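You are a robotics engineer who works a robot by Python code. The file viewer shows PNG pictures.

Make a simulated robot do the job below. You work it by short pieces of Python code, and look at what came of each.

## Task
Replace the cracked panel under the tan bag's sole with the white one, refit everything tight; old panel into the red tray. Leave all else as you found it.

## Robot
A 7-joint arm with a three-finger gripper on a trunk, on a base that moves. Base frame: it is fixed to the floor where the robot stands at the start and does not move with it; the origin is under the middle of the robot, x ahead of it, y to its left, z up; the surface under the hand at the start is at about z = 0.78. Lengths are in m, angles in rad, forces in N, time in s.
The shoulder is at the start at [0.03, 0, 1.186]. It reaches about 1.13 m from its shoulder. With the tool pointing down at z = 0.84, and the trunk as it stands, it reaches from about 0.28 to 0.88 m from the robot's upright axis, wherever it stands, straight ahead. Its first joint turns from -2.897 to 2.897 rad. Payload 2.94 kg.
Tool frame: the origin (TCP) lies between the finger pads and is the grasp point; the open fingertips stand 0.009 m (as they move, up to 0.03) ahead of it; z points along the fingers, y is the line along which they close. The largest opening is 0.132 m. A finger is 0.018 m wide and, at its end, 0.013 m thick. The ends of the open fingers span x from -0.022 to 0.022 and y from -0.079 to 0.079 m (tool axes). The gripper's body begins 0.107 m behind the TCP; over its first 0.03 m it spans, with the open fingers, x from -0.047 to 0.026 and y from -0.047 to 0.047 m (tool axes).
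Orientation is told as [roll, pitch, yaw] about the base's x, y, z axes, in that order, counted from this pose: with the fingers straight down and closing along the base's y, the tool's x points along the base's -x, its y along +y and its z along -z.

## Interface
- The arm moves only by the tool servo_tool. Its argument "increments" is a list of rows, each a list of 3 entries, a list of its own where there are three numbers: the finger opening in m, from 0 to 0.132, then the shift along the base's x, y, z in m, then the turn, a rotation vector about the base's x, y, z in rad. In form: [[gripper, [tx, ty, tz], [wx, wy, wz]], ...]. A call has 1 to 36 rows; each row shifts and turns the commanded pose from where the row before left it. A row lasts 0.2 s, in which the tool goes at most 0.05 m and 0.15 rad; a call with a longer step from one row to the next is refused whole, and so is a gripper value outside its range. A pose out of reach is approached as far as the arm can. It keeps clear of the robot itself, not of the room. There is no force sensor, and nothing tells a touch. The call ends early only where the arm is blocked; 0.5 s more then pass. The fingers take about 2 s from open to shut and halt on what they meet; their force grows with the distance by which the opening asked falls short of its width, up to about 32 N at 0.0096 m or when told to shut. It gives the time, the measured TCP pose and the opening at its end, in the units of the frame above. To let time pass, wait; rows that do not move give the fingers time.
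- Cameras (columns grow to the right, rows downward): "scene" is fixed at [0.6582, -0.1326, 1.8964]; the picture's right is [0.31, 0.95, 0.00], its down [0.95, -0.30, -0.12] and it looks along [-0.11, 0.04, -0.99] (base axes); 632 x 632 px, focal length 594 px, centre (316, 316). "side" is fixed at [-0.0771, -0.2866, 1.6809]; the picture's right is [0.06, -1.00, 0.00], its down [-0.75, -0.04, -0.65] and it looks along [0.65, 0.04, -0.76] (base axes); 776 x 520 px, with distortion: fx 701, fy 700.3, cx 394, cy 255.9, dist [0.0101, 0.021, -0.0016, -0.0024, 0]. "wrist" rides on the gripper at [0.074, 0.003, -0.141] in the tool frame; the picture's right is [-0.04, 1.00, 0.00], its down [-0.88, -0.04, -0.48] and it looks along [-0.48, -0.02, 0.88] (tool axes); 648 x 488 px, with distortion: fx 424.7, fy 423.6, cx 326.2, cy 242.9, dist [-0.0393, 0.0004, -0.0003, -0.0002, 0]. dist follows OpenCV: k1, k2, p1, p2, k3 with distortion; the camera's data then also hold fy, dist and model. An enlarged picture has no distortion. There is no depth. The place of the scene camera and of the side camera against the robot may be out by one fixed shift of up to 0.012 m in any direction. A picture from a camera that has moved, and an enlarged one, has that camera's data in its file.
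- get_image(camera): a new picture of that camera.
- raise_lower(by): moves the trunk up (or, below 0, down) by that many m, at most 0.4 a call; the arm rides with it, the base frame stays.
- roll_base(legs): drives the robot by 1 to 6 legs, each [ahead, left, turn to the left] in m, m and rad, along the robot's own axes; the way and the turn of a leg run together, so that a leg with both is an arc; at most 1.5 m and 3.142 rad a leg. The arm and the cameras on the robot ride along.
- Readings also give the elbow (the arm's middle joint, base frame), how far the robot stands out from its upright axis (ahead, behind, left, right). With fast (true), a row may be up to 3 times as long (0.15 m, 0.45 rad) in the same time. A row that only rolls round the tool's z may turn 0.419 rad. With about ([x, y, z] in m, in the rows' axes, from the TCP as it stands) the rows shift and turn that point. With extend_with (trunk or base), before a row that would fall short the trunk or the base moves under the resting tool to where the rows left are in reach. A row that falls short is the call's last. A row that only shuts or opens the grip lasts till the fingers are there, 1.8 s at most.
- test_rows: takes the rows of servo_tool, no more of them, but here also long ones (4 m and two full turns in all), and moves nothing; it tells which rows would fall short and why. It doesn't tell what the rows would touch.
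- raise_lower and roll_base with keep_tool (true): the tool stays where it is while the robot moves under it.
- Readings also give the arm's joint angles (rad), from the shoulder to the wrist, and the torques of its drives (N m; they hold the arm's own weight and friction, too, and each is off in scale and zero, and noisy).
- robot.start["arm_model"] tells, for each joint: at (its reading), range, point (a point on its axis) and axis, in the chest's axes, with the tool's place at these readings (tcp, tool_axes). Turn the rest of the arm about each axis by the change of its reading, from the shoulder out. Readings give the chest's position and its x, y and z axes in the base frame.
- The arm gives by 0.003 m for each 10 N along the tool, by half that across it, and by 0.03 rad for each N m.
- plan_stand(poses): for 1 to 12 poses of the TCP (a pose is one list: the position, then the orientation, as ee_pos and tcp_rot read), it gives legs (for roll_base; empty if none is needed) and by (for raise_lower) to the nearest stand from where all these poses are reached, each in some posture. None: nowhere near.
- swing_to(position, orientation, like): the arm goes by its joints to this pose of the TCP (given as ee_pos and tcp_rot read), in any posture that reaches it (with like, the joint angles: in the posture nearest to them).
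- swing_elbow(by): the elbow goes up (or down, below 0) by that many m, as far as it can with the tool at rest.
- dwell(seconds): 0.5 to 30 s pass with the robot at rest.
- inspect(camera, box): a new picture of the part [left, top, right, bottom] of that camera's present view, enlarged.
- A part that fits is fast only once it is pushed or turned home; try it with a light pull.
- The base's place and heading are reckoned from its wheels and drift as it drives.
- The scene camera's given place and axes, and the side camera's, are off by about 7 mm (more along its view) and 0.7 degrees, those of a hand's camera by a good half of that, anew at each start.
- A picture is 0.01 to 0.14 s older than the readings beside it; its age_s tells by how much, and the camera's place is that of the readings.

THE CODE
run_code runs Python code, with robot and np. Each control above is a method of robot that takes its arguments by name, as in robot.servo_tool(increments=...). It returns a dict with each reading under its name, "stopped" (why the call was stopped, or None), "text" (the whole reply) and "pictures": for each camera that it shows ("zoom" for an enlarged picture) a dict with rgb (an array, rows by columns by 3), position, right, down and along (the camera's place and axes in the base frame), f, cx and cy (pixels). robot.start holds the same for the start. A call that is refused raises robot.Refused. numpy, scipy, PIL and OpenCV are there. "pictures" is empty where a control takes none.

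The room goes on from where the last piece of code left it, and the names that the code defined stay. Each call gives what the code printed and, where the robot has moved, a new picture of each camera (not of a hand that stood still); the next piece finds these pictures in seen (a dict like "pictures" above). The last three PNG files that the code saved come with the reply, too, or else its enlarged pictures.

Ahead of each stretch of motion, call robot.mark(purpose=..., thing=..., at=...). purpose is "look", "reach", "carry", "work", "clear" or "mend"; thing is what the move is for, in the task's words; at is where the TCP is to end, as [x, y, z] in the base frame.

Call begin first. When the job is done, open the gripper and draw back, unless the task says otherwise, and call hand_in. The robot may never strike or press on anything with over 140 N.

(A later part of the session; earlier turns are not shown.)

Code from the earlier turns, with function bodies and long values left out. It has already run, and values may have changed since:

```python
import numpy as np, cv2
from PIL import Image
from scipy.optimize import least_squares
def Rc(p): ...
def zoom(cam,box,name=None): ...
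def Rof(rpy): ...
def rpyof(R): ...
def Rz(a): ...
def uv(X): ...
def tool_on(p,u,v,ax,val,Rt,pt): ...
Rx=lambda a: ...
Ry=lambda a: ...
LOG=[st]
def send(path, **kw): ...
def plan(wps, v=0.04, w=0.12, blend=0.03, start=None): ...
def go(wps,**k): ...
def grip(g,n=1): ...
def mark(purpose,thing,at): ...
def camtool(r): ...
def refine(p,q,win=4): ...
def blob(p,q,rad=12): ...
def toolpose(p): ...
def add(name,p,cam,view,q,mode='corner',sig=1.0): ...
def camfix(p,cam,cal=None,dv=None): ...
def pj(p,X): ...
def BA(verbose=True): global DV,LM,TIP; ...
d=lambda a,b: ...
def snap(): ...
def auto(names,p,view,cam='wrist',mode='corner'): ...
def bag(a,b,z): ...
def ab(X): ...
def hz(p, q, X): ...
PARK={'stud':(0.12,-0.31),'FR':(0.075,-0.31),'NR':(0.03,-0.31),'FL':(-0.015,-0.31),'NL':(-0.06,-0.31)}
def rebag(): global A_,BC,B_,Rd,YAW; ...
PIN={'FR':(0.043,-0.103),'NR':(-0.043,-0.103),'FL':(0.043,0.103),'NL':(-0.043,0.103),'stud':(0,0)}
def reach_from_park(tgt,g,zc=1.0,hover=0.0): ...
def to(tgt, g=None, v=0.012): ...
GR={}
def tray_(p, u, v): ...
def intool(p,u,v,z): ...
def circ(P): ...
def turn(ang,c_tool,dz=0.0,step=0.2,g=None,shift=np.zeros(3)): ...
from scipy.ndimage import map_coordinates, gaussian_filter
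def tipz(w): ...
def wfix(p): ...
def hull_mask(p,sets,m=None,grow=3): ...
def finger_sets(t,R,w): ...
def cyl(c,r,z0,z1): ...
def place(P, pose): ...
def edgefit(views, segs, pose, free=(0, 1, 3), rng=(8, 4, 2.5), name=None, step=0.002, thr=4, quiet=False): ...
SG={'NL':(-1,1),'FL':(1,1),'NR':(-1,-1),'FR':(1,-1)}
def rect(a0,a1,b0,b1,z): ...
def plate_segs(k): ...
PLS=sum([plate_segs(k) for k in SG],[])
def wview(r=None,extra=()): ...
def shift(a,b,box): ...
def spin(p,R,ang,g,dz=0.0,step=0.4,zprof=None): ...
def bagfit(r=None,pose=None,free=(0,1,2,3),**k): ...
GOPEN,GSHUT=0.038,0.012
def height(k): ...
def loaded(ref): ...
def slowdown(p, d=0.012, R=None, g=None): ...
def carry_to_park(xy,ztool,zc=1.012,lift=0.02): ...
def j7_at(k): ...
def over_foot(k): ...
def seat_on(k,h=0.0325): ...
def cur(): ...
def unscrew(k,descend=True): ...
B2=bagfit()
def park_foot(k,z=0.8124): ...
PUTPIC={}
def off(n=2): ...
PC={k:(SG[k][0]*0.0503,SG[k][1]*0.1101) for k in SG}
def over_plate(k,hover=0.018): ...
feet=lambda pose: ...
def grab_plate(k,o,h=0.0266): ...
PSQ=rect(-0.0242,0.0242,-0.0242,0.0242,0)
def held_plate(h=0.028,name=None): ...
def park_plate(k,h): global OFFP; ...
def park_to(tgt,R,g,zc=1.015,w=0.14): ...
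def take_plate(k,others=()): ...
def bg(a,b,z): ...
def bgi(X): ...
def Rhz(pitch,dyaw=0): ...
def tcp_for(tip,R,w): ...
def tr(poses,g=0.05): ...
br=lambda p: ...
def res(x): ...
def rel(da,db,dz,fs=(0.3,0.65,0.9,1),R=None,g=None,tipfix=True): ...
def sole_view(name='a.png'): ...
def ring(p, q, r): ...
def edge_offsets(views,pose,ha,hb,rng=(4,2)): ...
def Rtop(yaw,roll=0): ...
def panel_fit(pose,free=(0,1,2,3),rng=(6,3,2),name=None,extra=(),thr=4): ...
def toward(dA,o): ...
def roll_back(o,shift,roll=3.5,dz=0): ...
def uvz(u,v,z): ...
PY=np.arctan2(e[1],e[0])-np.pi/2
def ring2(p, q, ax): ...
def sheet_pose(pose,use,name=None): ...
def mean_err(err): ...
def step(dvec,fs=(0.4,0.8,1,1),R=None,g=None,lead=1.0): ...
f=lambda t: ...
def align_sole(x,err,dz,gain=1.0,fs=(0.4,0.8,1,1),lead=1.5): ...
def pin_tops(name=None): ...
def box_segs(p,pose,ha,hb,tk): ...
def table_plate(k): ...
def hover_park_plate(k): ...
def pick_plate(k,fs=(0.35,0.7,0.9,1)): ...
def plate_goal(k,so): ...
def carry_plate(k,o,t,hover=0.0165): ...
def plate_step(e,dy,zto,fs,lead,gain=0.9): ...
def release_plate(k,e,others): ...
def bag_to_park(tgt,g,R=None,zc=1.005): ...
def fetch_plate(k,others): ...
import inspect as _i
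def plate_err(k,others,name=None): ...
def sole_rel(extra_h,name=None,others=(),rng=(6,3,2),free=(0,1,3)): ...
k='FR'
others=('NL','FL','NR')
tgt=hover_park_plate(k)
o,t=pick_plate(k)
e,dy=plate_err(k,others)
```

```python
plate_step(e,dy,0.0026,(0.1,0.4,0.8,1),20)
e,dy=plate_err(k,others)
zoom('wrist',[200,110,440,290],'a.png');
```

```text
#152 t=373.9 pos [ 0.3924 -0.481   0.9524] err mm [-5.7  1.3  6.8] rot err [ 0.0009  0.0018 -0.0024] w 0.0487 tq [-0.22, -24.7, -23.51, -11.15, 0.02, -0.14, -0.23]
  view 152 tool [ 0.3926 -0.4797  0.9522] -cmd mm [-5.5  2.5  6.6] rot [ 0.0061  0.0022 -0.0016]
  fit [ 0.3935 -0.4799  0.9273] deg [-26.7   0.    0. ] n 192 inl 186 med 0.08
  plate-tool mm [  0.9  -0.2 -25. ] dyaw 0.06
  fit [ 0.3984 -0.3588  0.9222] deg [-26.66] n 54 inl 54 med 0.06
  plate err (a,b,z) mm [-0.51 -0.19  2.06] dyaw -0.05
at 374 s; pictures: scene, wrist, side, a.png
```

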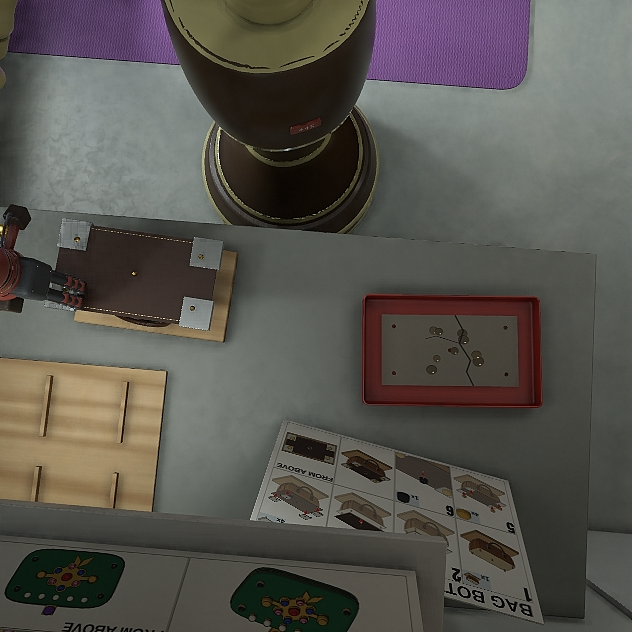

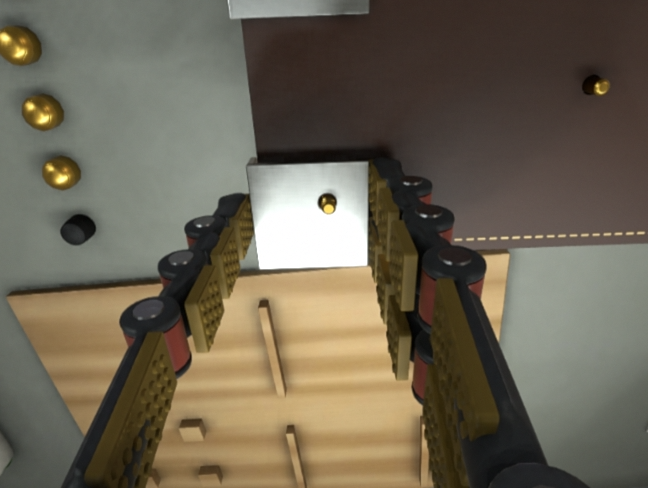

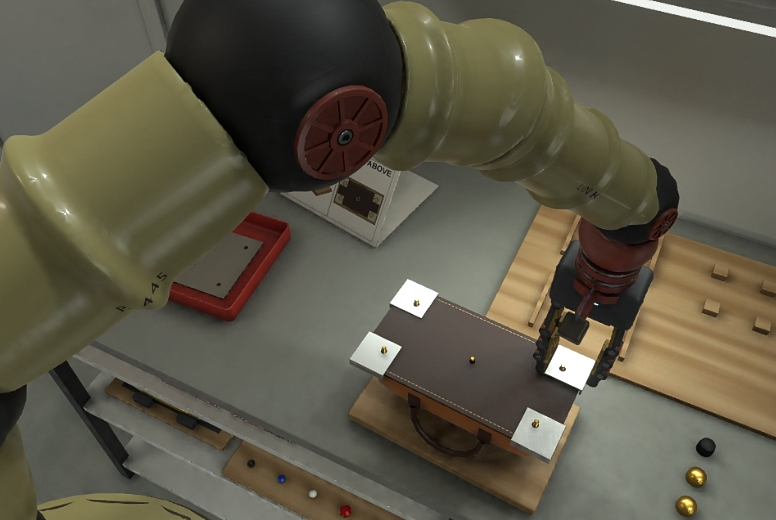

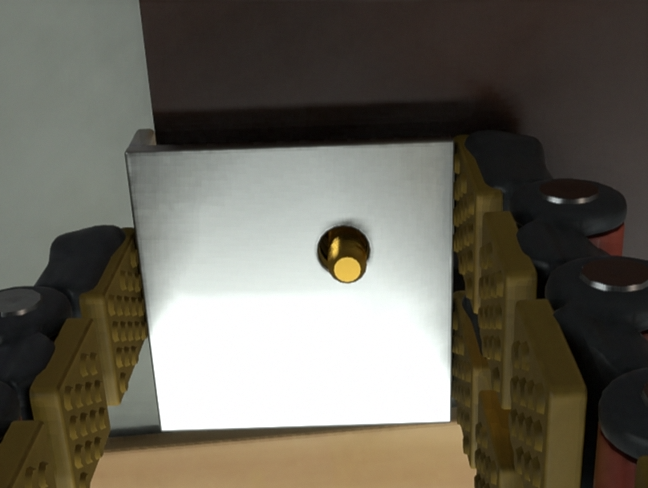

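```python
e=release_plate(k,e,others)
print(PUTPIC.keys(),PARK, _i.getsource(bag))
```

```text
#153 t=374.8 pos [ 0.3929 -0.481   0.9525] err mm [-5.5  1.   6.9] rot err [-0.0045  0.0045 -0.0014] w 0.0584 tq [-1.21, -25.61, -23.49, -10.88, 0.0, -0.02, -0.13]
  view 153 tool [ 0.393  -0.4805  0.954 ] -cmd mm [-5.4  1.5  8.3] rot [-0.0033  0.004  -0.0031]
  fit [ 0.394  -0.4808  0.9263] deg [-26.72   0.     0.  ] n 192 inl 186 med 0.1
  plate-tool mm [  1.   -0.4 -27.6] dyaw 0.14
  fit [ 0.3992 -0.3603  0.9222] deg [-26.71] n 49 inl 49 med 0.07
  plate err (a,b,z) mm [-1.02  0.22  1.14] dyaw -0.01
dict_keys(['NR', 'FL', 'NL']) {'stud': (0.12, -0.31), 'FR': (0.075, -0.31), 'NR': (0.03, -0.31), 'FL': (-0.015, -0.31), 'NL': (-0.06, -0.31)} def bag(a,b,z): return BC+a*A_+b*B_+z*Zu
at 375 s; pictures: scene, wrist, side, a.png
```

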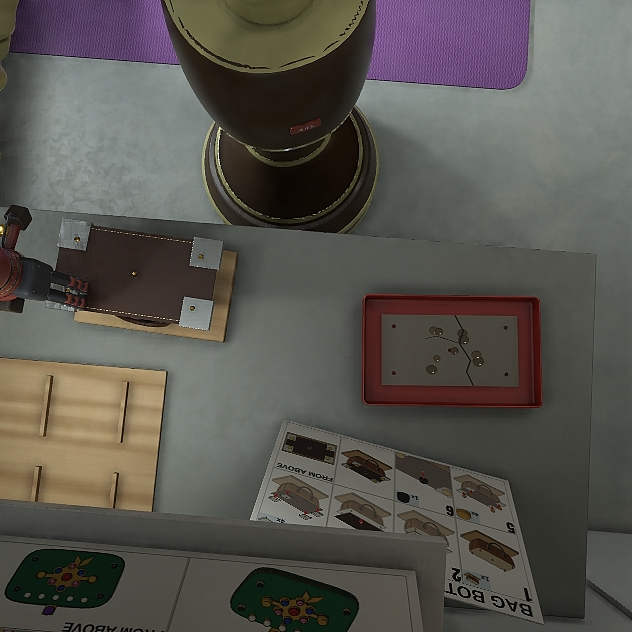

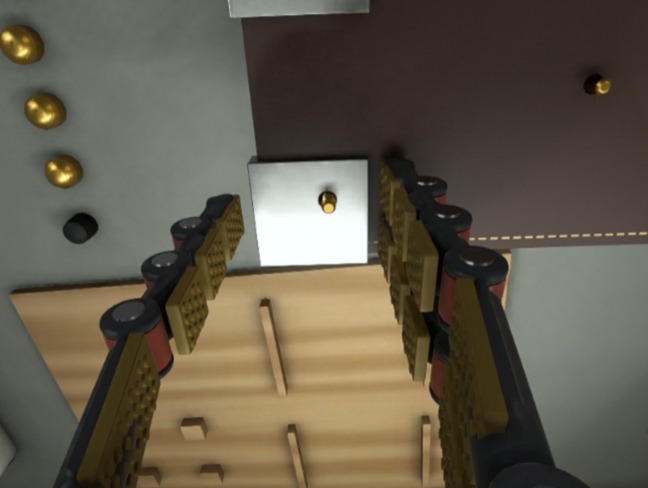

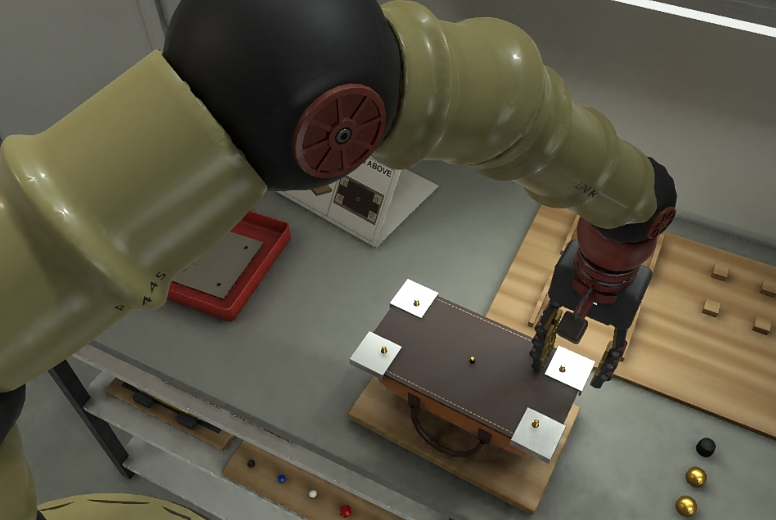

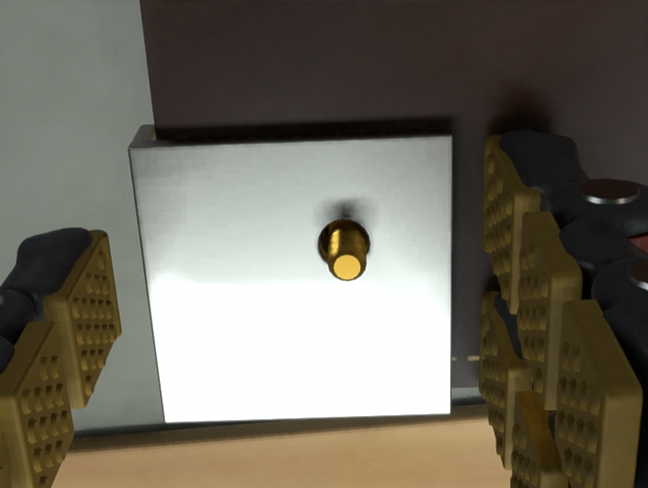

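```python
import types
fn=[n for n,f in globals().items() if isinstance(f,types.FunctionType) and f.__module__ in (None,'__main__',sole_rel.__module__)]
print(fn)
zoom('side',[190,80,400,221],'a.png')
zoom('scene',[240,410,480,650-20],'b.png');
for k in PUTPIC: print(k,PUTPIC[k][0])
```

```text
['sv', 'KD', 'Rc', 'ray', 'onz', 'proj', 'tri', 'zoom', 'line_ray', 'Rof', 'rpyof', 'Rz', 'uv', 'tool_on', 'Rx', 'Ry', 'tr', 'send', 'plan', 'go', 'grip', 'mark', 'camtool', 'refine', 'blob', 'toolpose', 'add', 'camfix', 'pj', 'BA', 'd', 'snap', 'auto', 'bag', 'ab', 'hz', 'rebag', 'reach_from_park', 'cur', 'to', 'tray_', 'intool', 'circ', 'turn', 'tipz', 'wfix', 'hull_mask', 'finger_sets', 'cyl', 'place', 'edgefit', 'rect', 'plate_segs', 'wview', 'feet', 'shift', 'spin', 'bagfit', 'height', 'loaded', 'slowdown', 'carry_to_park', 'park_to', 'j7_at', 'over_foot', 'seat_on', 'unscrew', 'park_foot', 'off', 'over_plate', 'grab_plate', 'held_plate', 'park_plate', 'take_plate', 'bg', 'bgi', 'Rhz', 'tcp_for', 'br', 'res', 'rel', 'sole_view', 'ring', 'edge_offsets', 'Rtop', 'f', 'panel_fit', 'toward', 'roll_back', 'uvz', 'ring2', 'sheet_pose', 'mean_err', 'step', 'align_sole', 'pin_tops', 'box_segs', 'table_plate', 'pick_plate', 'hover_park_plate', 'sole_rel', 'plate_goal', 'carry_plate', 'plate_err', 'plate_step', 'release_plate', 'bag_to_park', 'fetch_plate']
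NR [ 0.2839 -0.6442  0.8138]
FL [ 0.2429 -0.6252  0.8127]
NL [ 0.2033 -0.6052  0.8126]
at 375 s; pictures: a.png, b.png
```

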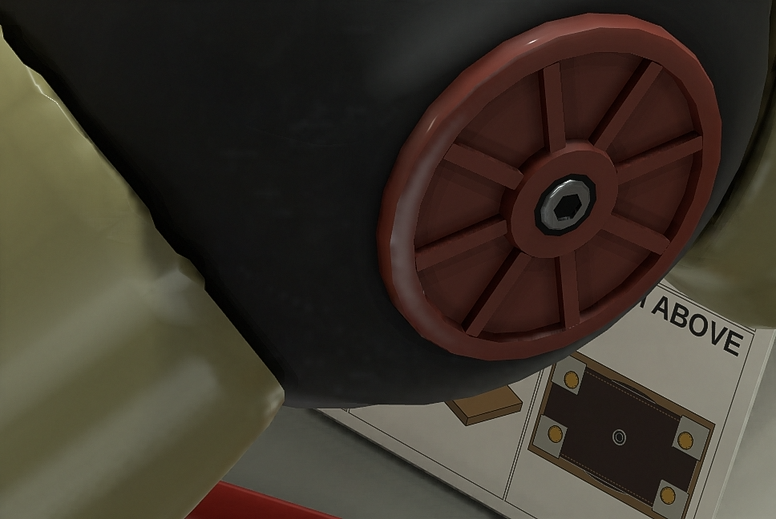

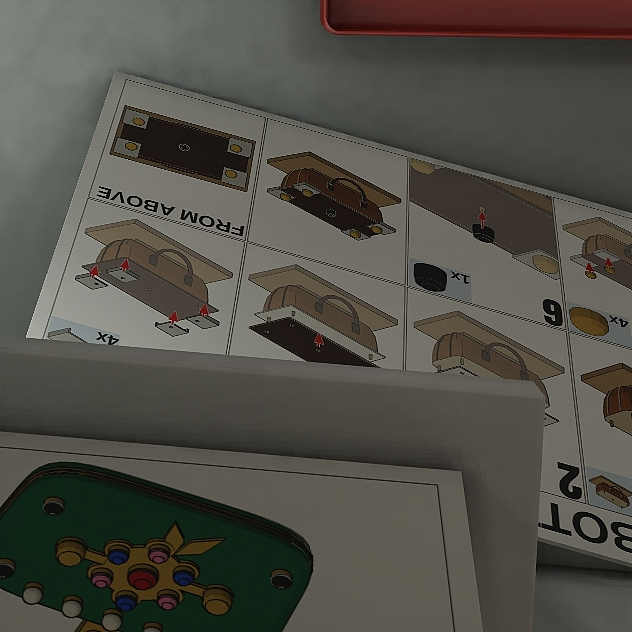

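```python
for i,r in enumerate(LOG[:80]):
    print(i,round(r['time'],1),np.round(r['ee_pos'],4),'yaw',round(np.degrees(r['tcp_rot'][2])),'w',r['gripper_width'],'J7',round(r['joint angles'][6],2),'T7',r['joint torques'][6],'sum',round(sum(r['joint torques'][1:4]),1), ('cmdz %.4f'%r['cmd']['p'][2]) if 'cmd' in r else '')
```

```text
0 0.0 [ 0.4104 -0.2635  1.1234] yaw 0 w 0.1318 J7 -0.61 T7 -0.17 sum -45.5 
1 2.6 [ 0.3927 -0.3542  1.0618] yaw -27 w 0.0503 J7 -0.31 T7 -0.25 sum -50.3 
2 4.9 [ 0.3983 -0.3569  0.9849] yaw -27 w 0.04 J7 -0.3 T7 -0.28 sum -50.5 cmdz 0.9834
3 6.7 [ 0.3972 -0.3563  0.9544] yaw -27 w 0.0342 J7 -0.31 T7 -0.26 sum -50.8 
4 7.8 [ 0.3976 -0.3564  0.9546] yaw -27 w 0.0213 J7 -0.31 T7 -0.15 sum -50.9 cmdz 0.9525
5 9.3 [ 0.3959 -0.3562  0.9671] yaw -27 w 0.0213 J7 -0.31 T7 -0.25 sum -50.2 cmdz 0.9645
6 12.6 [ 0.3634 -0.6871  0.8249] yaw -27 w 0.0213 J7 -0.66 T7 -0.26 sum -72.3 cmdz 0.8220
7 13.6 [ 0.3632 -0.6878  0.811 ] yaw -27 w 0.0213 J7 -0.65 T7 -0.14 sum -73.9 cmdz 0.8095
8 14.6 [ 0.3639 -0.6869  0.8101] yaw -27 w 0.042 J7 -0.65 T7 -0.18 sum -73.3 
9 17.6 [ 0.3866 -0.4658  0.9796] yaw -27 w 0.042 J7 -0.45 T7 -0.24 sum -57.5 cmdz 0.9775
10 19.0 [ 0.3899 -0.4674  0.9571] yaw -27 w 0.0381 J7 -0.45 T7 -0.21 sum -57.7 
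11 19.9 [ 0.3896 -0.4666  0.9576] yaw -27 w 0.024 J7 -0.44 T7 -0.13 sum -57.7 cmdz 0.9555
12 21.5 [ 0.3896 -0.4631  0.9702] yaw -27 w 0.024 J7 -0.45 T7 -0.24 sum -87.3 cmdz 0.9755
13 22.9 [ 0.3903 -0.4712  0.9583] yaw -27 w 0.0241 J7 -0.45 T7 -0.18 sum -56.2 cmdz 0.9555
14 25.0 [ 0.3914 -0.4731  0.9587] yaw 33 w 0.0241 J7 -1.48 T7 -0.12 sum -59.2 cmdz 0.9565
15 26.9 [ 0.3915 -0.471   0.9596] yaw 93 w 0.0241 J7 -2.54 T7 -0.2 sum -67.4 cmdz 0.9605
16 28.6 [ 0.3899 -0.4694  0.9591] yaw 93 w 0.04 J7 -2.55 T7 -0.26 sum -57.6 cmdz 0.9565
17 32.0 [ 0.3903 -0.4702  0.9586] yaw 153 w 0.04 J7 2.69 T7 -0.27 sum -58.2 cmdz 0.9565
18 32.9 [ 0.3911 -0.4716  0.9573] yaw 153 w 0.03 J7 2.69 T7 -0.25 sum -59.1 
19 33.9 [ 0.3916 -0.4715  0.9576] yaw 153 w 0.0241 J7 2.69 T7 -0.22 sum -56.9 cmdz 0.9553
20 36.3 [ 0.3913 -0.4703  0.9592] yaw -57 w 0.0241 J7 0.08 T7 -0.13 sum -59.8 cmdz 0.9573
21 38.6 [ 0.3904 -0.4711  0.9591] yaw 93 w 0.0241 J7 -2.54 T7 -0.18 sum -68.8 cmdz 0.9603
22 39.4 [ 0.3918 -0.4717  0.9584] yaw 93 w 0.0441 J7 -2.54 T7 -0.24 sum -58.5 
23 41.3 [ 0.39   -0.4704  0.9579] yaw -27 w 0.0441 J7 -0.45 T7 -0.2 sum -58.0 cmdz 0.9563
24 46.5 [ 0.3888 -0.4704  0.958 ] yaw -47 w 0.0241 J7 -0.1 T7 -0.22 sum -75.6 cmdz 0.9608
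25 48.7 [ 0.3913 -0.4719  0.9596] yaw 108 w 0.0241 J7 -2.81 T7 -0.16 sum -69.2 cmdz 0.9610
26 56.1 [ 0.3905 -0.4708  0.9599] yaw -47 w 0.0241 J7 -0.1 T7 -0.15 sum -75.4 cmdz 0.9615
27 58.3 [ 0.3916 -0.4722  0.9603] yaw 108 w 0.0241 J7 -2.81 T7 -0.19 sum -68.6 cmdz 0.9617
28 66.3 [ 0.3919 -0.4708  0.9642] yaw -47 w 0.0245 J7 -0.09 T7 -0.16 sum -59.1 cmdz 0.9622
29 70.2 [ 0.3244 -0.6641  0.812 ] yaw -27 w 0.0245 J7 -0.68 T7 -0.16 sum -70.8 cmdz 0.8102
30 71.2 [ 0.3251 -0.6649  0.8122] yaw -27 w 0.042 J7 -0.68 T7 -0.19 sum -69.8 
31 76.7 [ 0.316  -0.4333  0.9789] yaw 146 w 0.042 J7 2.75 T7 -0.15 sum -52.5 cmdz 0.9778
32 77.8 [ 0.3148 -0.433   0.9582] yaw 146 w 0.0378 J7 2.74 T7 -0.21 sum -52.1 cmdz 0.9558
33 86.0 [ 0.3154 -0.4322  0.9589] yaw 146 w 0.0378 J7 2.74 T7 -0.26 sum -52.2 
34 94.5 [ 0.3153 -0.4333  0.9603] yaw 146 w 0.0378 J7 2.75 T7 -0.22 sum -51.4 
35 102.7 [ 0.3149 -0.4338  0.961 ] yaw 146 w 0.0384 J7 2.74 T7 -0.25 sum -52.4 
36 106.1 [ 0.3139 -0.4339  0.964 ] yaw -29 w 0.0238 J7 -0.49 T7 -0.22 sum -52.8 cmdz 0.9630
37 110.0 [ 0.2826 -0.644   0.8138] yaw -27 w 0.0238 J7 -0.73 T7 -0.11 sum -67.0 cmdz 0.8109
38 111.0 [ 0.2838 -0.6434  0.8148] yaw -27 w 0.0419 J7 -0.72 T7 -0.17 sum -66.8 cmdz 0.8109
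39 117.9 [ 0.4843 -0.2868  0.9798] yaw 169 w 0.0419 J7 2.76 T7 -0.22 sum -53.5 cmdz 0.9778
40 119.0 [ 0.484  -0.2887  0.9585] yaw 169 w 0.038 J7 2.76 T7 -0.17 sum -53.7 cmdz 0.9555
41 127.2 [ 0.4857 -0.2869  0.9599] yaw 169 w 0.038 J7 2.76 T7 -0.2 sum -53.2 
42 135.6 [ 0.4846 -0.2884  0.9607] yaw 169 w 0.038 J7 2.75 T7 -0.19 sum -53.3 
43 143.6 [ 0.4844 -0.2873  0.9624] yaw 169 w 0.038 J7 2.75 T7 -0.27 sum -53.5 
44 147.1 [ 0.4835 -0.2876  0.9685] yaw -5 w 0.024 J7 -0.48 T7 -0.16 sum -53.9 cmdz 0.9627
45 151.9 [ 0.2431 -0.6255  0.8144] yaw -27 w 0.024 J7 -0.78 T7 -0.2 sum -60.9 cmdz 0.8097
46 152.9 [ 0.2431 -0.6256  0.8127] yaw -27 w 0.0416 J7 -0.77 T7 -0.28 sum -64.3 cmdz 0.8097
47 159.4 [ 0.4046 -0.2467  0.982 ] yaw 169 w 0.0416 J7 2.75 T7 -0.21 sum -45.7 cmdz 0.9761
48 160.5 [ 0.4074 -0.2493  0.9565] yaw 169 w 0.0381 J7 2.75 T7 -0.16 sum -45.9 cmdz 0.9516
49 168.5 [ 0.4083 -0.2492  0.9577] yaw 169 w 0.0381 J7 2.74 T7 -0.27 sum -45.3 
50 176.6 [ 0.4077 -0.2486  0.9593] yaw 169 w 0.0384 J7 2.75 T7 -0.5 sum -46.5 
51 184.7 [ 0.4085 -0.2485  0.9601] yaw 169 w 0.0384 J7 2.75 T7 -0.01 sum -45.4 
52 188.4 [ 0.4092 -0.2486  0.9655] yaw -6 w 0.0241 J7 -0.47 T7 -0.16 sum -45.7 cmdz 0.9588
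53 193.2 [ 0.2039 -0.6058  0.8147] yaw -27 w 0.0241 J7 -0.82 T7 -0.25 sum -61.0 cmdz 0.8075
54 193.9 [ 0.2038 -0.605   0.8119] yaw -27 w 0.0419 J7 -0.82 T7 -0.16 sum -61.5 cmdz 0.8075
55 196.6 [ 0.3939 -0.4835  0.971 ] yaw -26 w 0.0596 J7 -0.47 T7 -0.26 sum -58.4 cmdz 0.9652
56 197.7 [ 0.3945 -0.4799  0.9509] yaw -26 w 0.0572 J7 -0.47 T7 -0.2 sum -57.9 
57 198.9 [ 0.395  -0.4802  0.9537] yaw -26 w 0.0489 J7 -0.46 T7 -0.13 sum -56.1 cmdz 0.9458
58 200.1 [ 0.3952 -0.4806  0.9719] yaw -26 w 0.0489 J7 -0.46 T7 -0.22 sum -58.8 cmdz 0.9658
59 203.4 [ 0.3972 -0.6197  0.8187] yaw -26 w 0.0489 J7 -0.58 T7 -0.25 sum -68.5 cmdz 0.8133
60 204.4 [ 0.3965 -0.6196  0.8173] yaw -26 w 0.0601 J7 -0.58 T7 -0.24 sum -69.3 cmdz 0.8133
61 207.2 [ 0.3032 -0.4363  0.9727] yaw -26 w 0.0601 J7 -0.55 T7 -0.17 sum -50.7 cmdz 0.9649
62 208.2 [ 0.3069 -0.4356  0.9514] yaw -26 w 0.0575 J7 -0.55 T7 -0.18 sum -46.2 
63 209.4 [ 0.3073 -0.4356  0.9519] yaw -27 w 0.0486 J7 -0.55 T7 -0.18 sum -45.6 cmdz 0.9435
64 210.6 [ 0.3067 -0.4359  0.9708] yaw -26 w 0.0486 J7 -0.55 T7 -0.18 sum -51.3 cmdz 0.9635
65 214.2 [ 0.3401 -0.5922  0.8192] yaw -26 w 0.0486 J7 -0.63 T7 -0.27 sum -65.7 cmdz 0.8131
66 215.2 [ 0.3405 -0.5919  0.8193] yaw -26 w 0.0603 J7 -0.62 T7 -0.24 sum -64.4 cmdz 0.8131
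67 218.6 [ 0.4932 -0.2831  0.9704] yaw -26 w 0.0603 J7 -0.09 T7 -0.23 sum -53.3 cmdz 0.9634
68 219.7 [ 0.4923 -0.2835  0.9508] yaw -26 w 0.057 J7 -0.09 T7 -0.16 sum -50.7 
69 221.2 [ 0.4928 -0.2839  0.9513] yaw -26 w 0.0487 J7 -0.09 T7 -0.21 sum -47.5 cmdz 0.9447
70 222.5 [ 0.4926 -0.2845  0.9715] yaw -26 w 0.0487 J7 -0.1 T7 -0.28 sum -54.1 cmdz 0.9647
71 227.0 [ 0.2829 -0.563   0.8197] yaw -27 w 0.0487 J7 -0.69 T7 -0.19 sum -59.8 cmdz 0.8123
72 228.0 [ 0.2816 -0.5629  0.8187] yaw -27 w 0.0602 J7 -0.69 T7 -0.23 sum -60.2 cmdz 0.8123
73 231.3 [ 0.4032 -0.2399  0.9691] yaw -27 w 0.0602 J7 -0.11 T7 -0.2 sum -44.8 cmdz 0.9629
74 232.3 [ 0.402  -0.2373  0.952 ] yaw -26 w 0.0572 J7 -0.12 T7 -0.22 sum -44.3 
75 233.3 [ 0.4018 -0.2377  0.9532] yaw -26 w 0.0488 J7 -0.12 T7 -0.24 sum -43.5 cmdz 0.9454
76 234.4 [ 0.4015 -0.2374  0.9713] yaw -26 w 0.0488 J7 -0.11 T7 -0.22 sum -44.4 cmdz 0.9654
77 238.9 [ 0.2287 -0.5349  0.8179] yaw -27 w 0.0488 J7 -0.75 T7 -0.26 sum -53.6 cmdz 0.8127
78 239.9 [ 0.2304 -0.5342  0.8185] yaw -27 w 0.0602 J7 -0.75 T7 -0.25 sum -56.2 cmdz 0.8127
79 245.2 [ 0.4735 -0.2023  0.9255] yaw -26 w 0.0173 J7 1.26 T7 -0.24 sum -50.9 cmdz 0.9195
at 375 s; pictures: none, as the robot has not moved
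```

```python
print(GR.keys())
ims=[GR[k][1]['rgb'] for k in GR]+[PUTPIC[k][1]['rgb'] for k in PUTPIC]
print([i.shape for i in ims])
rows=[np.hstack(ims[:3]),np.hstack(ims[3:6])] if len(ims)>=6 else [np.hstack(ims)]
Image.fromarray(np.vstack(rows)).save('a.png')
for i in range(120,154):
    r=LOG[i];print(i,np.round(r['ee_pos'],4),r['gripper_width'],'tp' in r)
```

```text
dict_keys(['FR', 'NR', 'FL', 'NL'])
[(488, 648, 3), (488, 648, 3), (488, 648, 3), (488, 648, 3), (488, 648, 3), (488, 648, 3), (488, 648, 3)]
120 [ 0.471  -0.2204  0.9255] 0.0199 True
121 [ 0.4811 -0.1965  0.9258] 0.0199 True
122 [ 0.2288 -0.5357  0.8346] 0.0598 True
123 [ 0.2281 -0.5353  0.8199] 0.0569 False
124 [ 0.229  -0.5345  0.821 ] 0.0418 True
125 [ 0.2301 -0.5351  0.8185] 0.0579 True
126 [ 0.2324 -0.5321  0.8173] 0.0566 True
127 [ 0.2327 -0.534   0.8165] 0.0488 True
128 [ 0.4008 -0.239   0.9679] 0.0488 True
129 [ 0.4031 -0.2363  0.9601] 0.0488 True
130 [ 0.4027 -0.2364  0.9535] 0.0488 True
131 [ 0.4024 -0.2362  0.9522] 0.058 True
132 [ 0.2832 -0.562   0.8326] 0.06 True
133 [ 0.2823 -0.5618  0.8179] 0.0573 True
134 [ 0.2825 -0.562   0.818 ] 0.0488 True
135 [ 0.4948 -0.2831  0.9676] 0.0488 True
136 [ 0.4923 -0.2835  0.9623] 0.0488 True
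137 [ 0.4913 -0.2831  0.9536] 0.0488 True
138 [ 0.493  -0.2819  0.9518] 0.0584 True
139 [ 0.3382 -0.5921  0.8347] 0.0602 True
140 [ 0.3391 -0.589   0.8172] 0.0572 True
141 [ 0.3394 -0.5893  0.8175] 0.0491 True
142 [ 0.303  -0.4346  0.967 ] 0.0491 True
143 [ 0.3035 -0.4367  0.9622] 0.0491 True
144 [ 0.3037 -0.436   0.9518] 0.0491 True
145 [ 0.303  -0.4351  0.9516] 0.0578 True
146 [ 0.398  -0.6216  0.8338] 0.0604 True
147 [ 0.3953 -0.6195  0.8181] 0.0573 True
148 [ 0.3948 -0.6188  0.8144] 0.0573 False
149 [ 0.3944 -0.6188  0.8142] 0.0487 True
150 [ 0.3947 -0.4812  0.9655] 0.0487 True
151 [ 0.3946 -0.4812  0.96  ] 0.0487 True
152 [ 0.3924 -0.481   0.9524] 0.0487 True
153 [ 0.3929 -0.481   0.9525] 0.0584 True
at 375 s; pictures: a.png
```

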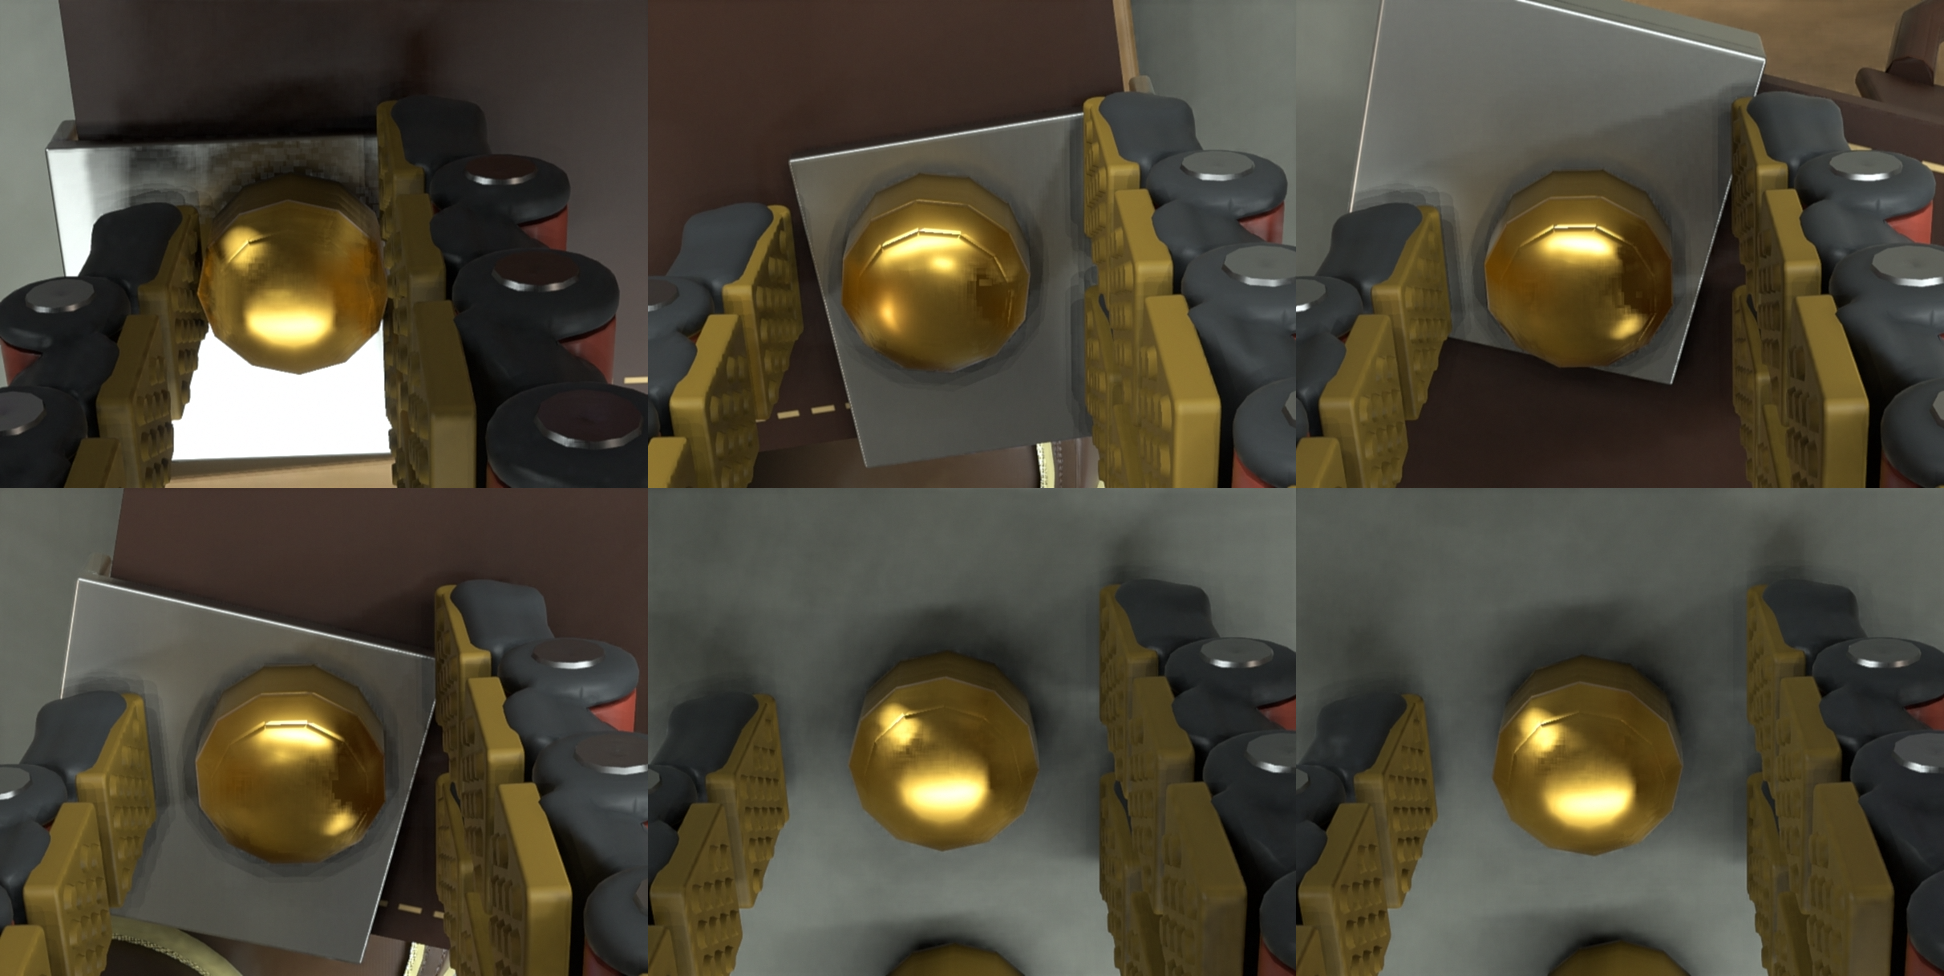

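```python
from scipy.spatial import ConvexHull
def sat(p):
    a=gaussian_filter(p['rgb'].astype(float),(0.8,0.8,0));return (a[...,0]-a[...,2])/(a.sum(2)+25)
def foot_hull(p,q,R=None,H=None):
    R=FR_ if R is None else R;H=FH_ if H is None else H
    a=q[3]+np.arange(12)*np.pi/6;V=np.array([[q[0]+R*np.cos(x),q[1]+R*np.sin(x),q[2]+z] for x in a for z in (0,H)])
    u=pj(p,V);return u,ConvexHull(u)
def foot_pts(p,q,skip=0,rng=14):
    S=sat(p);u,h=foot_hull(p,q);c=u.mean(0);P=[]
    for a in np.linspace(0,2*np.pi,120,endpoint=False):
        dv=np.array([np.cos(a),np.sin(a)])
        if abs(dv[1])<np.sin(skip): continue
        den=h.equations[:,:2]@dv;r=np.min(np.where(den>1e-9,-(h.equations[:,:2]@c+h.equations[:,2])/np.maximum(den,1e-9),1e9))
        s=np.arange(r-rng,r+rng,0.25);pr=map_coordinates(S,[c[1]+s*dv[1]-0.5,c[0]+s*dv[0]-0.5],order=1)
        g=pr[:-8]-pr[8:];j=np.argmax(g)
        if g[j]>0.04: 
            w=np.clip(g-0.6*g[j],0,None)*(abs(np.arange(len(g))-j)<10);P.append(c+dv*(w*s[4:-4]).sum()/w.sum())
    return np.array(P)
def hres(p,q,P,R=None,H=None):
    u,h=foot_hull(p,q,R,H);return (P@h.equations[:,:2].T+h.equations[:,2]).max(1)
def foot_fit(p,q0,free=(0,1,2,3),skip=0,name=None,rngs=(22,8,4)):
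    q=np.array(q0,float);free=list(free)
    for it,rg in enumerate(rngs):
        P=foot_pts(p,q,skip,rg);best=None
        for ph in ([0,0.13,0.26,0.39] if it<2 else [q[3]]):
            x0=q.copy();x0[3]=ph
            def f(x):
                w=x0.copy();w[free]=x;return hres(p,w,P)
            s=least_squares(f,x0[free],loss='cauchy',f_scale=1.0 if it else 3,x_scale=[0.001 if i<3 else 0.05 for i in free])
            if best is None or s.cost<best.cost: best=s
        q[free]=best.x
    if name:
        im=np.ascontiguousarray(p['rgb']).copy();u,h=foot_hull(p,q)
        cv2.polylines(im,[np.round((u[h.vertices]-0.5)*16).astype(np.int32)],True,(255,0,0),1,cv2.LINE_AA,4)
        for v in P: cv2.circle(im,(int(v[0]),int(v[1])),1,(0,255,0),-1)
        Image.fromarray(im).save(name)
    return q,P,float(np.median(abs(best.fun)))
FR_=0.0123;FH_=0.009
data=[]
for k,i in (('NR',32),('FL',40),('NL',48)):
    r=LOG[i];t,R=r['tp'];p=wfix(GR[k][1]);assert np.allclose(t,GR[k][0])
    ex=[cyl(place((*PIN[j],0),B2)[0],0.0135,0.9255,0.942) for j in SG]
    o=edgefit([wview(r,ex)],PLS,B2,free=(0,1,2,3));X=place((*PIN[k],0),o)[0]
    q,P,m=foot_fit(p,[*X,0],free=(0,1,3));print(k,'pin',np.round((X-t)*1e3,2),'foot',np.round((q[:3]-t)*1e3,2),m,len(P));data.append((p,q,P,X,t))
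def f(x): return np.concatenate([hres(p,[x[2+3*j],x[3+3*j],q[2],x[4+3*j]],P,x[0],x[1]) for j,(p,q,P,X,t) in enumerate(data)])
s=least_squares(f,np.r_[FR_,FH_,np.concatenate([[q[0],q[1],q[3]] for p,q,P,X,t in data])],loss='cauchy',x_scale=[.001,.001]+[.001,.001,.05]*3)
FR_,FH_=s.x[:2];print(FR_,FH_,np.median(abs(s.fun)))
for j,(p,q,P,X,t) in enumerate(data):
    q,P,m=foot_fit(p,[*X,0],name='abc'[j]+'.png');print('free z: foot-pin mm',np.round((q[:3]-X)*1e3,2),m)
```

```text
fit [ 0.3994 -0.3616  0.9248] deg [-26.71] n 65 inl 60 med 0.23
NR pin [  0.06   0.52 -33.23] foot [  0.08   0.81 -33.23] 1.1273945145691169 110
  fit [ 0.3997 -0.3595  0.9252] deg [-26.64] n 106 inl 91 med 0.15
FL pin [  1.21   0.79 -32.6 ] foot [  0.67   0.93 -32.6 ] 1.1261976856889575 113
  fit [ 0.3993 -0.3595  0.9255] deg [-26.45] n 87 inl 80 med 0.26
NL pin [ -0.13   0.03 -31.89] foot [ -0.84   0.24 -31.89] 0.826308650876058 109
0.012308883780973686 0.009734797981439131 0.2245021044862483
free z: foot-pin mm [0.22 0.11 0.57] 0.2847584092308608
free z: foot-pin mm [-0.3   0.02  0.29] 0.35570794009699114
free z: foot-pin mm [ 0.3  -0.1   1.16] 0.2897413041400654
at 375 s; pictures: a.png, b.png, c.png
```

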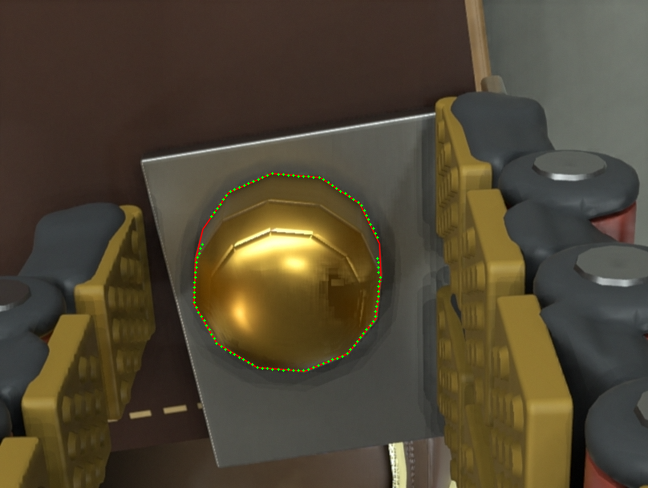

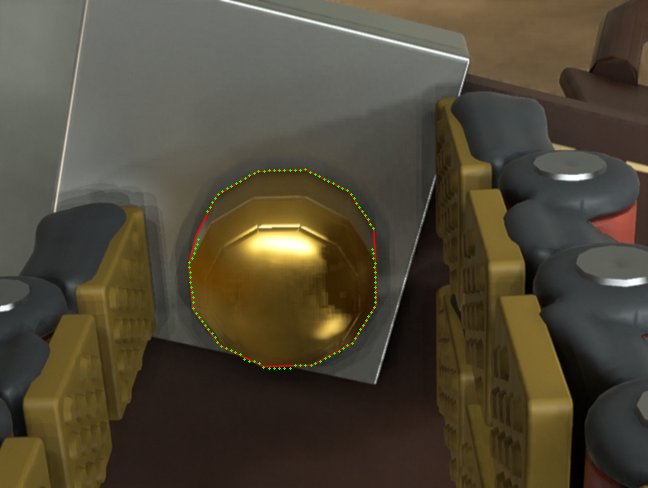

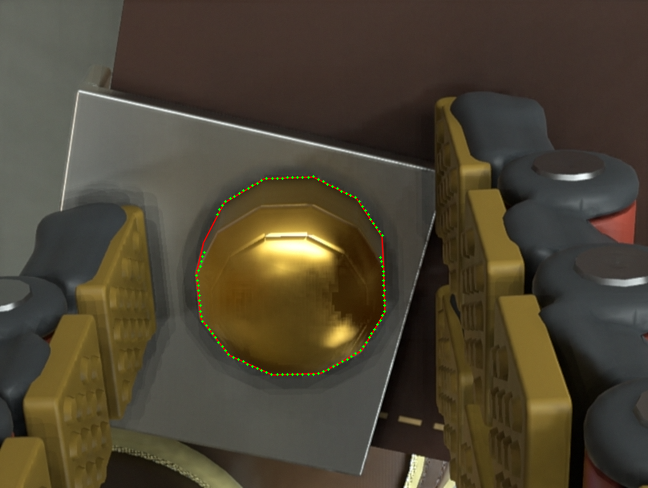

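```python
FR_=0.01235
POFF={};tiles=[]
for k,i in (('NL',131),('FL',138),('NR',145),('FR',153)):
    r=LOG[i];t,R=r['tp'];p,m=wview(r);c=t+R@[0,0,0.0275]
    o=edgefit([(p,m)],PSQ,[*c,PY],free=(0,1,2,3),rng=(6,3,2),step=0.001)
    nom=np.r_[np.array(PIN[k])-PC[k],0.0086];u=pj(p,place(nom,o))[0]
    K=12;x0,y0=int(u[0])-14,int(u[1])-16
    im=cv2.resize(p['rgb'][y0:y0+28,x0:x0+28],None,fx=K,fy=K,interpolation=cv2.INTER_CUBIC)
    # best match of a bright flat disc with a dark rim
    a=im.astype(float);S=a[...,0]-a[...,2]*0.9
    rad=np.linalg.norm(pj(p,place(nom+[0,0.00215,0],o))[0]-u)*K
    yy,xx=np.mgrid[-90:91,-90:91];rr=np.hypot(xx,yy/0.95);ker=(rr<rad*0.9)/np.sum(rr<rad*0.9)-0.7*((rr>rad*1.05)&(rr<rad*1.35))/np.sum((rr>rad*1.05)&(rr<rad*1.35))
    cc=cv2.filter2D(S,-1,ker);j=np.unravel_index(np.argmax(cc),cc.shape);uv_=np.array([x0+(j[1]+.5)/K,y0+(j[0]+.5)/K])
    s=least_squares(lambda x:pj(p,place(nom+[x[0],x[1],0],o))[0]-uv_,[0,0],x_scale=1e-3)
    POFF[k]=nom[:2]+s.x;print(k,'pin off nominal mm',np.round(s.x*1e3,2))
    im=np.ascontiguousarray(im);cv2.circle(im,(int(j[1]),int(j[0])),int(rad),(0,255,0),1)
    for a_ in np.linspace(0,6.28,24):
        v=(pj(p,place(nom*[1,1,0]+[0.004*np.cos(a_),0.004*np.sin(a_),0],o))[0]-[x0,y0])*K;cv2.circle(im,(int(v[0]),int(v[1])),1,(255,0,0),-1)
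    tiles.append(im)
Image.fromarray(np.hstack(tiles)).save('a.png');print(PSQ)
```

```text
fit [ 0.4031 -0.2383  0.9247] deg [-26.47] n 192 inl 192 med 0.1
NL pin off nominal mm [-0.65 -0.17]
  fit [ 0.4932 -0.283   0.9234] deg [-27.25] n 192 inl 192 med 0.1
FL pin off nominal mm [0.36 0.07]
  fit [ 0.3027 -0.4346  0.9235] deg [-27.18] n 192 inl 184 med 0.11
NR pin off nominal mm [0.65 0.12]
  fit [ 0.394  -0.4808  0.9263] deg [-26.72] n 192 inl 186 med 0.1
FR pin off nominal mm [0.02 0.79]
[((-0.0242, -0.0242, 0), (0.0242, -0.0242, 0)), ((0.0242, -0.0242, 0), (0.0242, 0.0242, 0)), ((0.0242, 0.0242, 0), (-0.0242, 0.0242, 0)), ((-0.0242, 0.0242, 0), (-0.0242, -0.0242, 0))]
at 375 s; pictures: a.png
```

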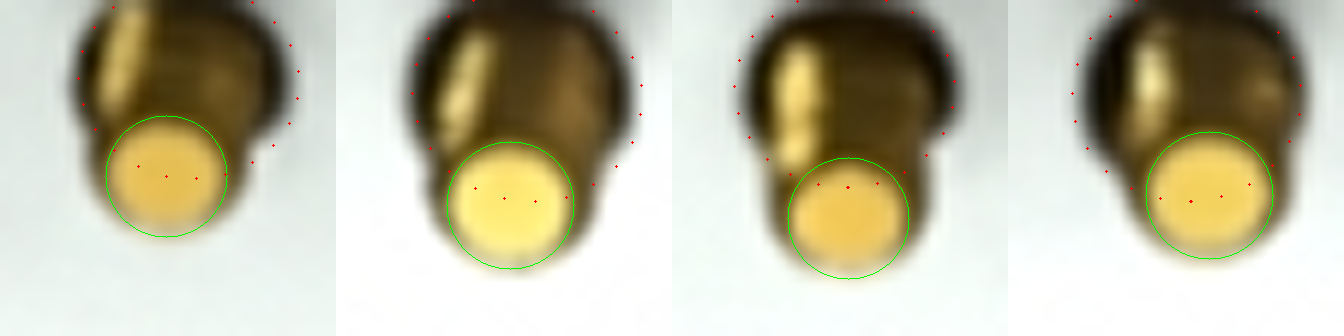

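```python
FPARK={}
for k,i in (('FR',146),('NR',139),('FL',139),('NL',142)):
    p=wfix(LOG[i]['pictures']['wrist']);x0=bag(*PARK[k],0.78);x0[2]=0.78
    q,P,m=foot_fit(p,[*x0,0],free=(0,1,3),rngs=(12,5,3));FPARK[k]=q[:3];print(k,np.round(x0,4),np.round(q,4),m,len(P))
HF=0.0325
def see_foot(X,free=(0,1,2,3),skip=0,name='a.png',rngs=(22,8,4)):
    u=pj(wfix(LOG[-1]['pictures']['wrist']),X+[0,0,0.005])[0];x0,y0=int(u[0]-100),int(u[1]-75)
    z=zoom('wrist',[x0,y0,x0+200,y0+150]);p=wfix(z);t,R=toolpose(z)
    q,P,m=foot_fit(p,[*X,0],free=free,skip=skip,name=name,rngs=rngs)
    print('  foot',np.round(q[:3],4),'in tool mm',np.round(R.T@(q[:3]-t)*1e3,2),'phi',round(np.degrees(q[3])%30,1),'med',round(m,2),'n',len(P));return q,z
k='FR'
tgt=FPARK[k]+[0,0,HF+0.016];mark('reach','gold foot',tgt-[0,0,0.016]);bag_to_park(tgt,0.042)
q,z=see_foot(FPARK[k])
```

```text
FR [ 0.3237 -0.6659  0.78  ] [ 0.3241 -0.6635  0.78   -0.0056] 0.6638674373691549 120
NR [ 0.2836 -0.6456  0.78  ] [ 0.2839 -0.6433  0.78   -0.0524] 0.5772698666559357 120
FL [ 0.2434 -0.6252  0.78  ] [ 0.2436 -0.6249  0.78    0.5867] 0.5854756688555618 120
NL [ 0.2033 -0.6048  0.78  ] [ 0.2038 -0.602   0.78    0.0378] 0.7244078412513915 120
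#154 t=377.5 pos [ 0.3262 -0.6639  0.8272] err mm [-2.9  1.6  6.2] rot err [-0.0036  0.0018 -0.0039] w 0.0423 tq [-0.81, -33.73, -24.33, -10.81, 0.0, 0.03, -0.19]
  view 154 tool [ 0.3247 -0.6631  0.8274] -cmd mm [-4.3  2.4  6.3] rot [-0.0011  0.0026 -0.0046]
  foot [ 0.323  -0.6643  0.7798] in tool mm [ 0.91 -1.72 47.6 ] phi 0.7 med 0.19 n 117
at 377 s; pictures: scene, wrist, side, a.png
```

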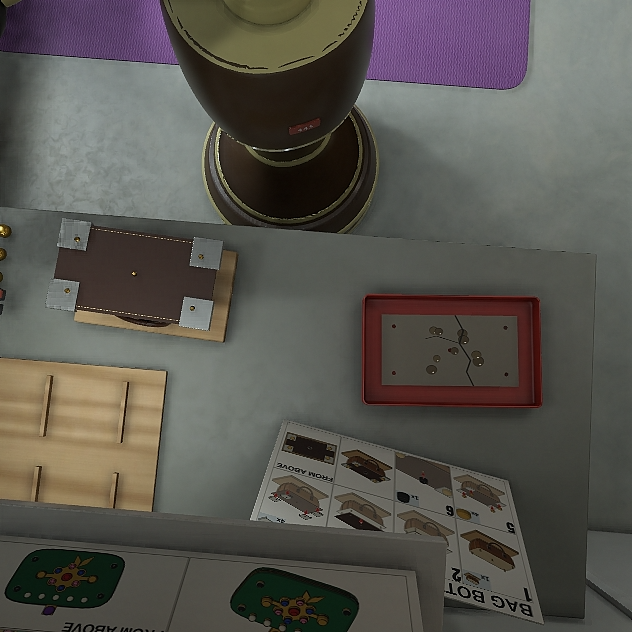

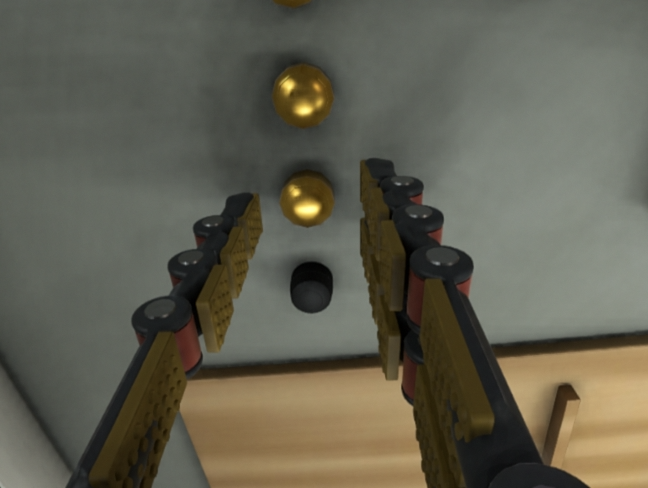

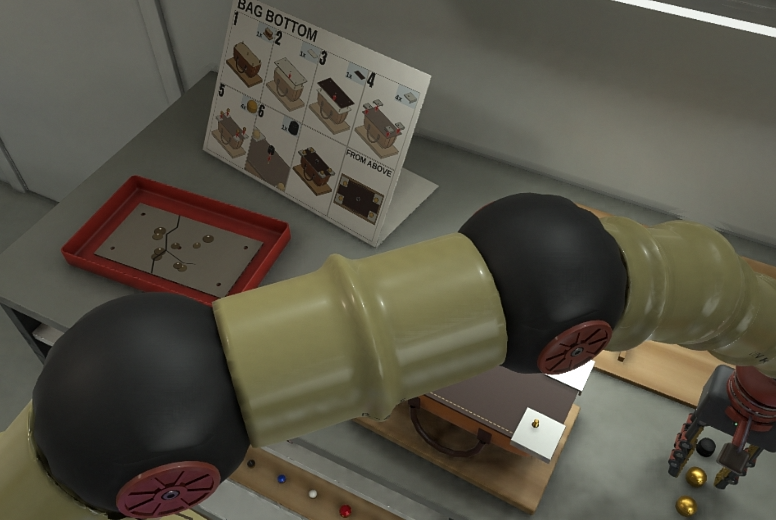

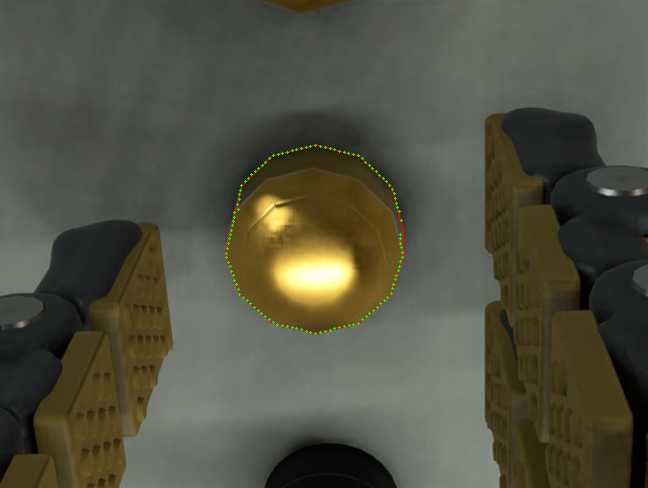

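```python
def pick_foot(q):
    d=q[:3]+[0,0,HF]-cur();d[2]=0.5*d[2]+0.5*(0.78+HF-cur()[2]);assert np.linalg.norm(d[:2])<0.006
    path=step(d*[0.85,0.85,1],g=0.036,fs=(0.35,0.75,0.95,1),lead=1.6);p,R,_=path[-1];path.append((p,R,GSHUT))
    send(path);snap();t,R=LOG[-1]['tp']
    q,z=see_foot(t+R@[0,0,HF],skip=0.5);return R.T@(q[:3]-t)
fo=pick_foot(q)
```

```text
#155 t=379.5 pos [ 0.3216 -0.6635  0.8137] err mm [-6.   3.   7.6] rot err [0.0022 0.0045 0.0001] w 0.0244 tq [-0.52, -34.27, -24.81, -10.78, 0.05, 0.05, -0.18]
  view 155 tool [ 0.3222 -0.6641  0.8119] -cmd mm [-5.4  2.4  5.8] rot [0.0032 0.0045 0.001 ]
  foot [ 0.3231 -0.6644  0.7792] in tool mm [-1.17  0.15 32.68] phi 0.4 med 0.18 n 77
at 380 s; pictures: scene, wrist, side, a.png
```

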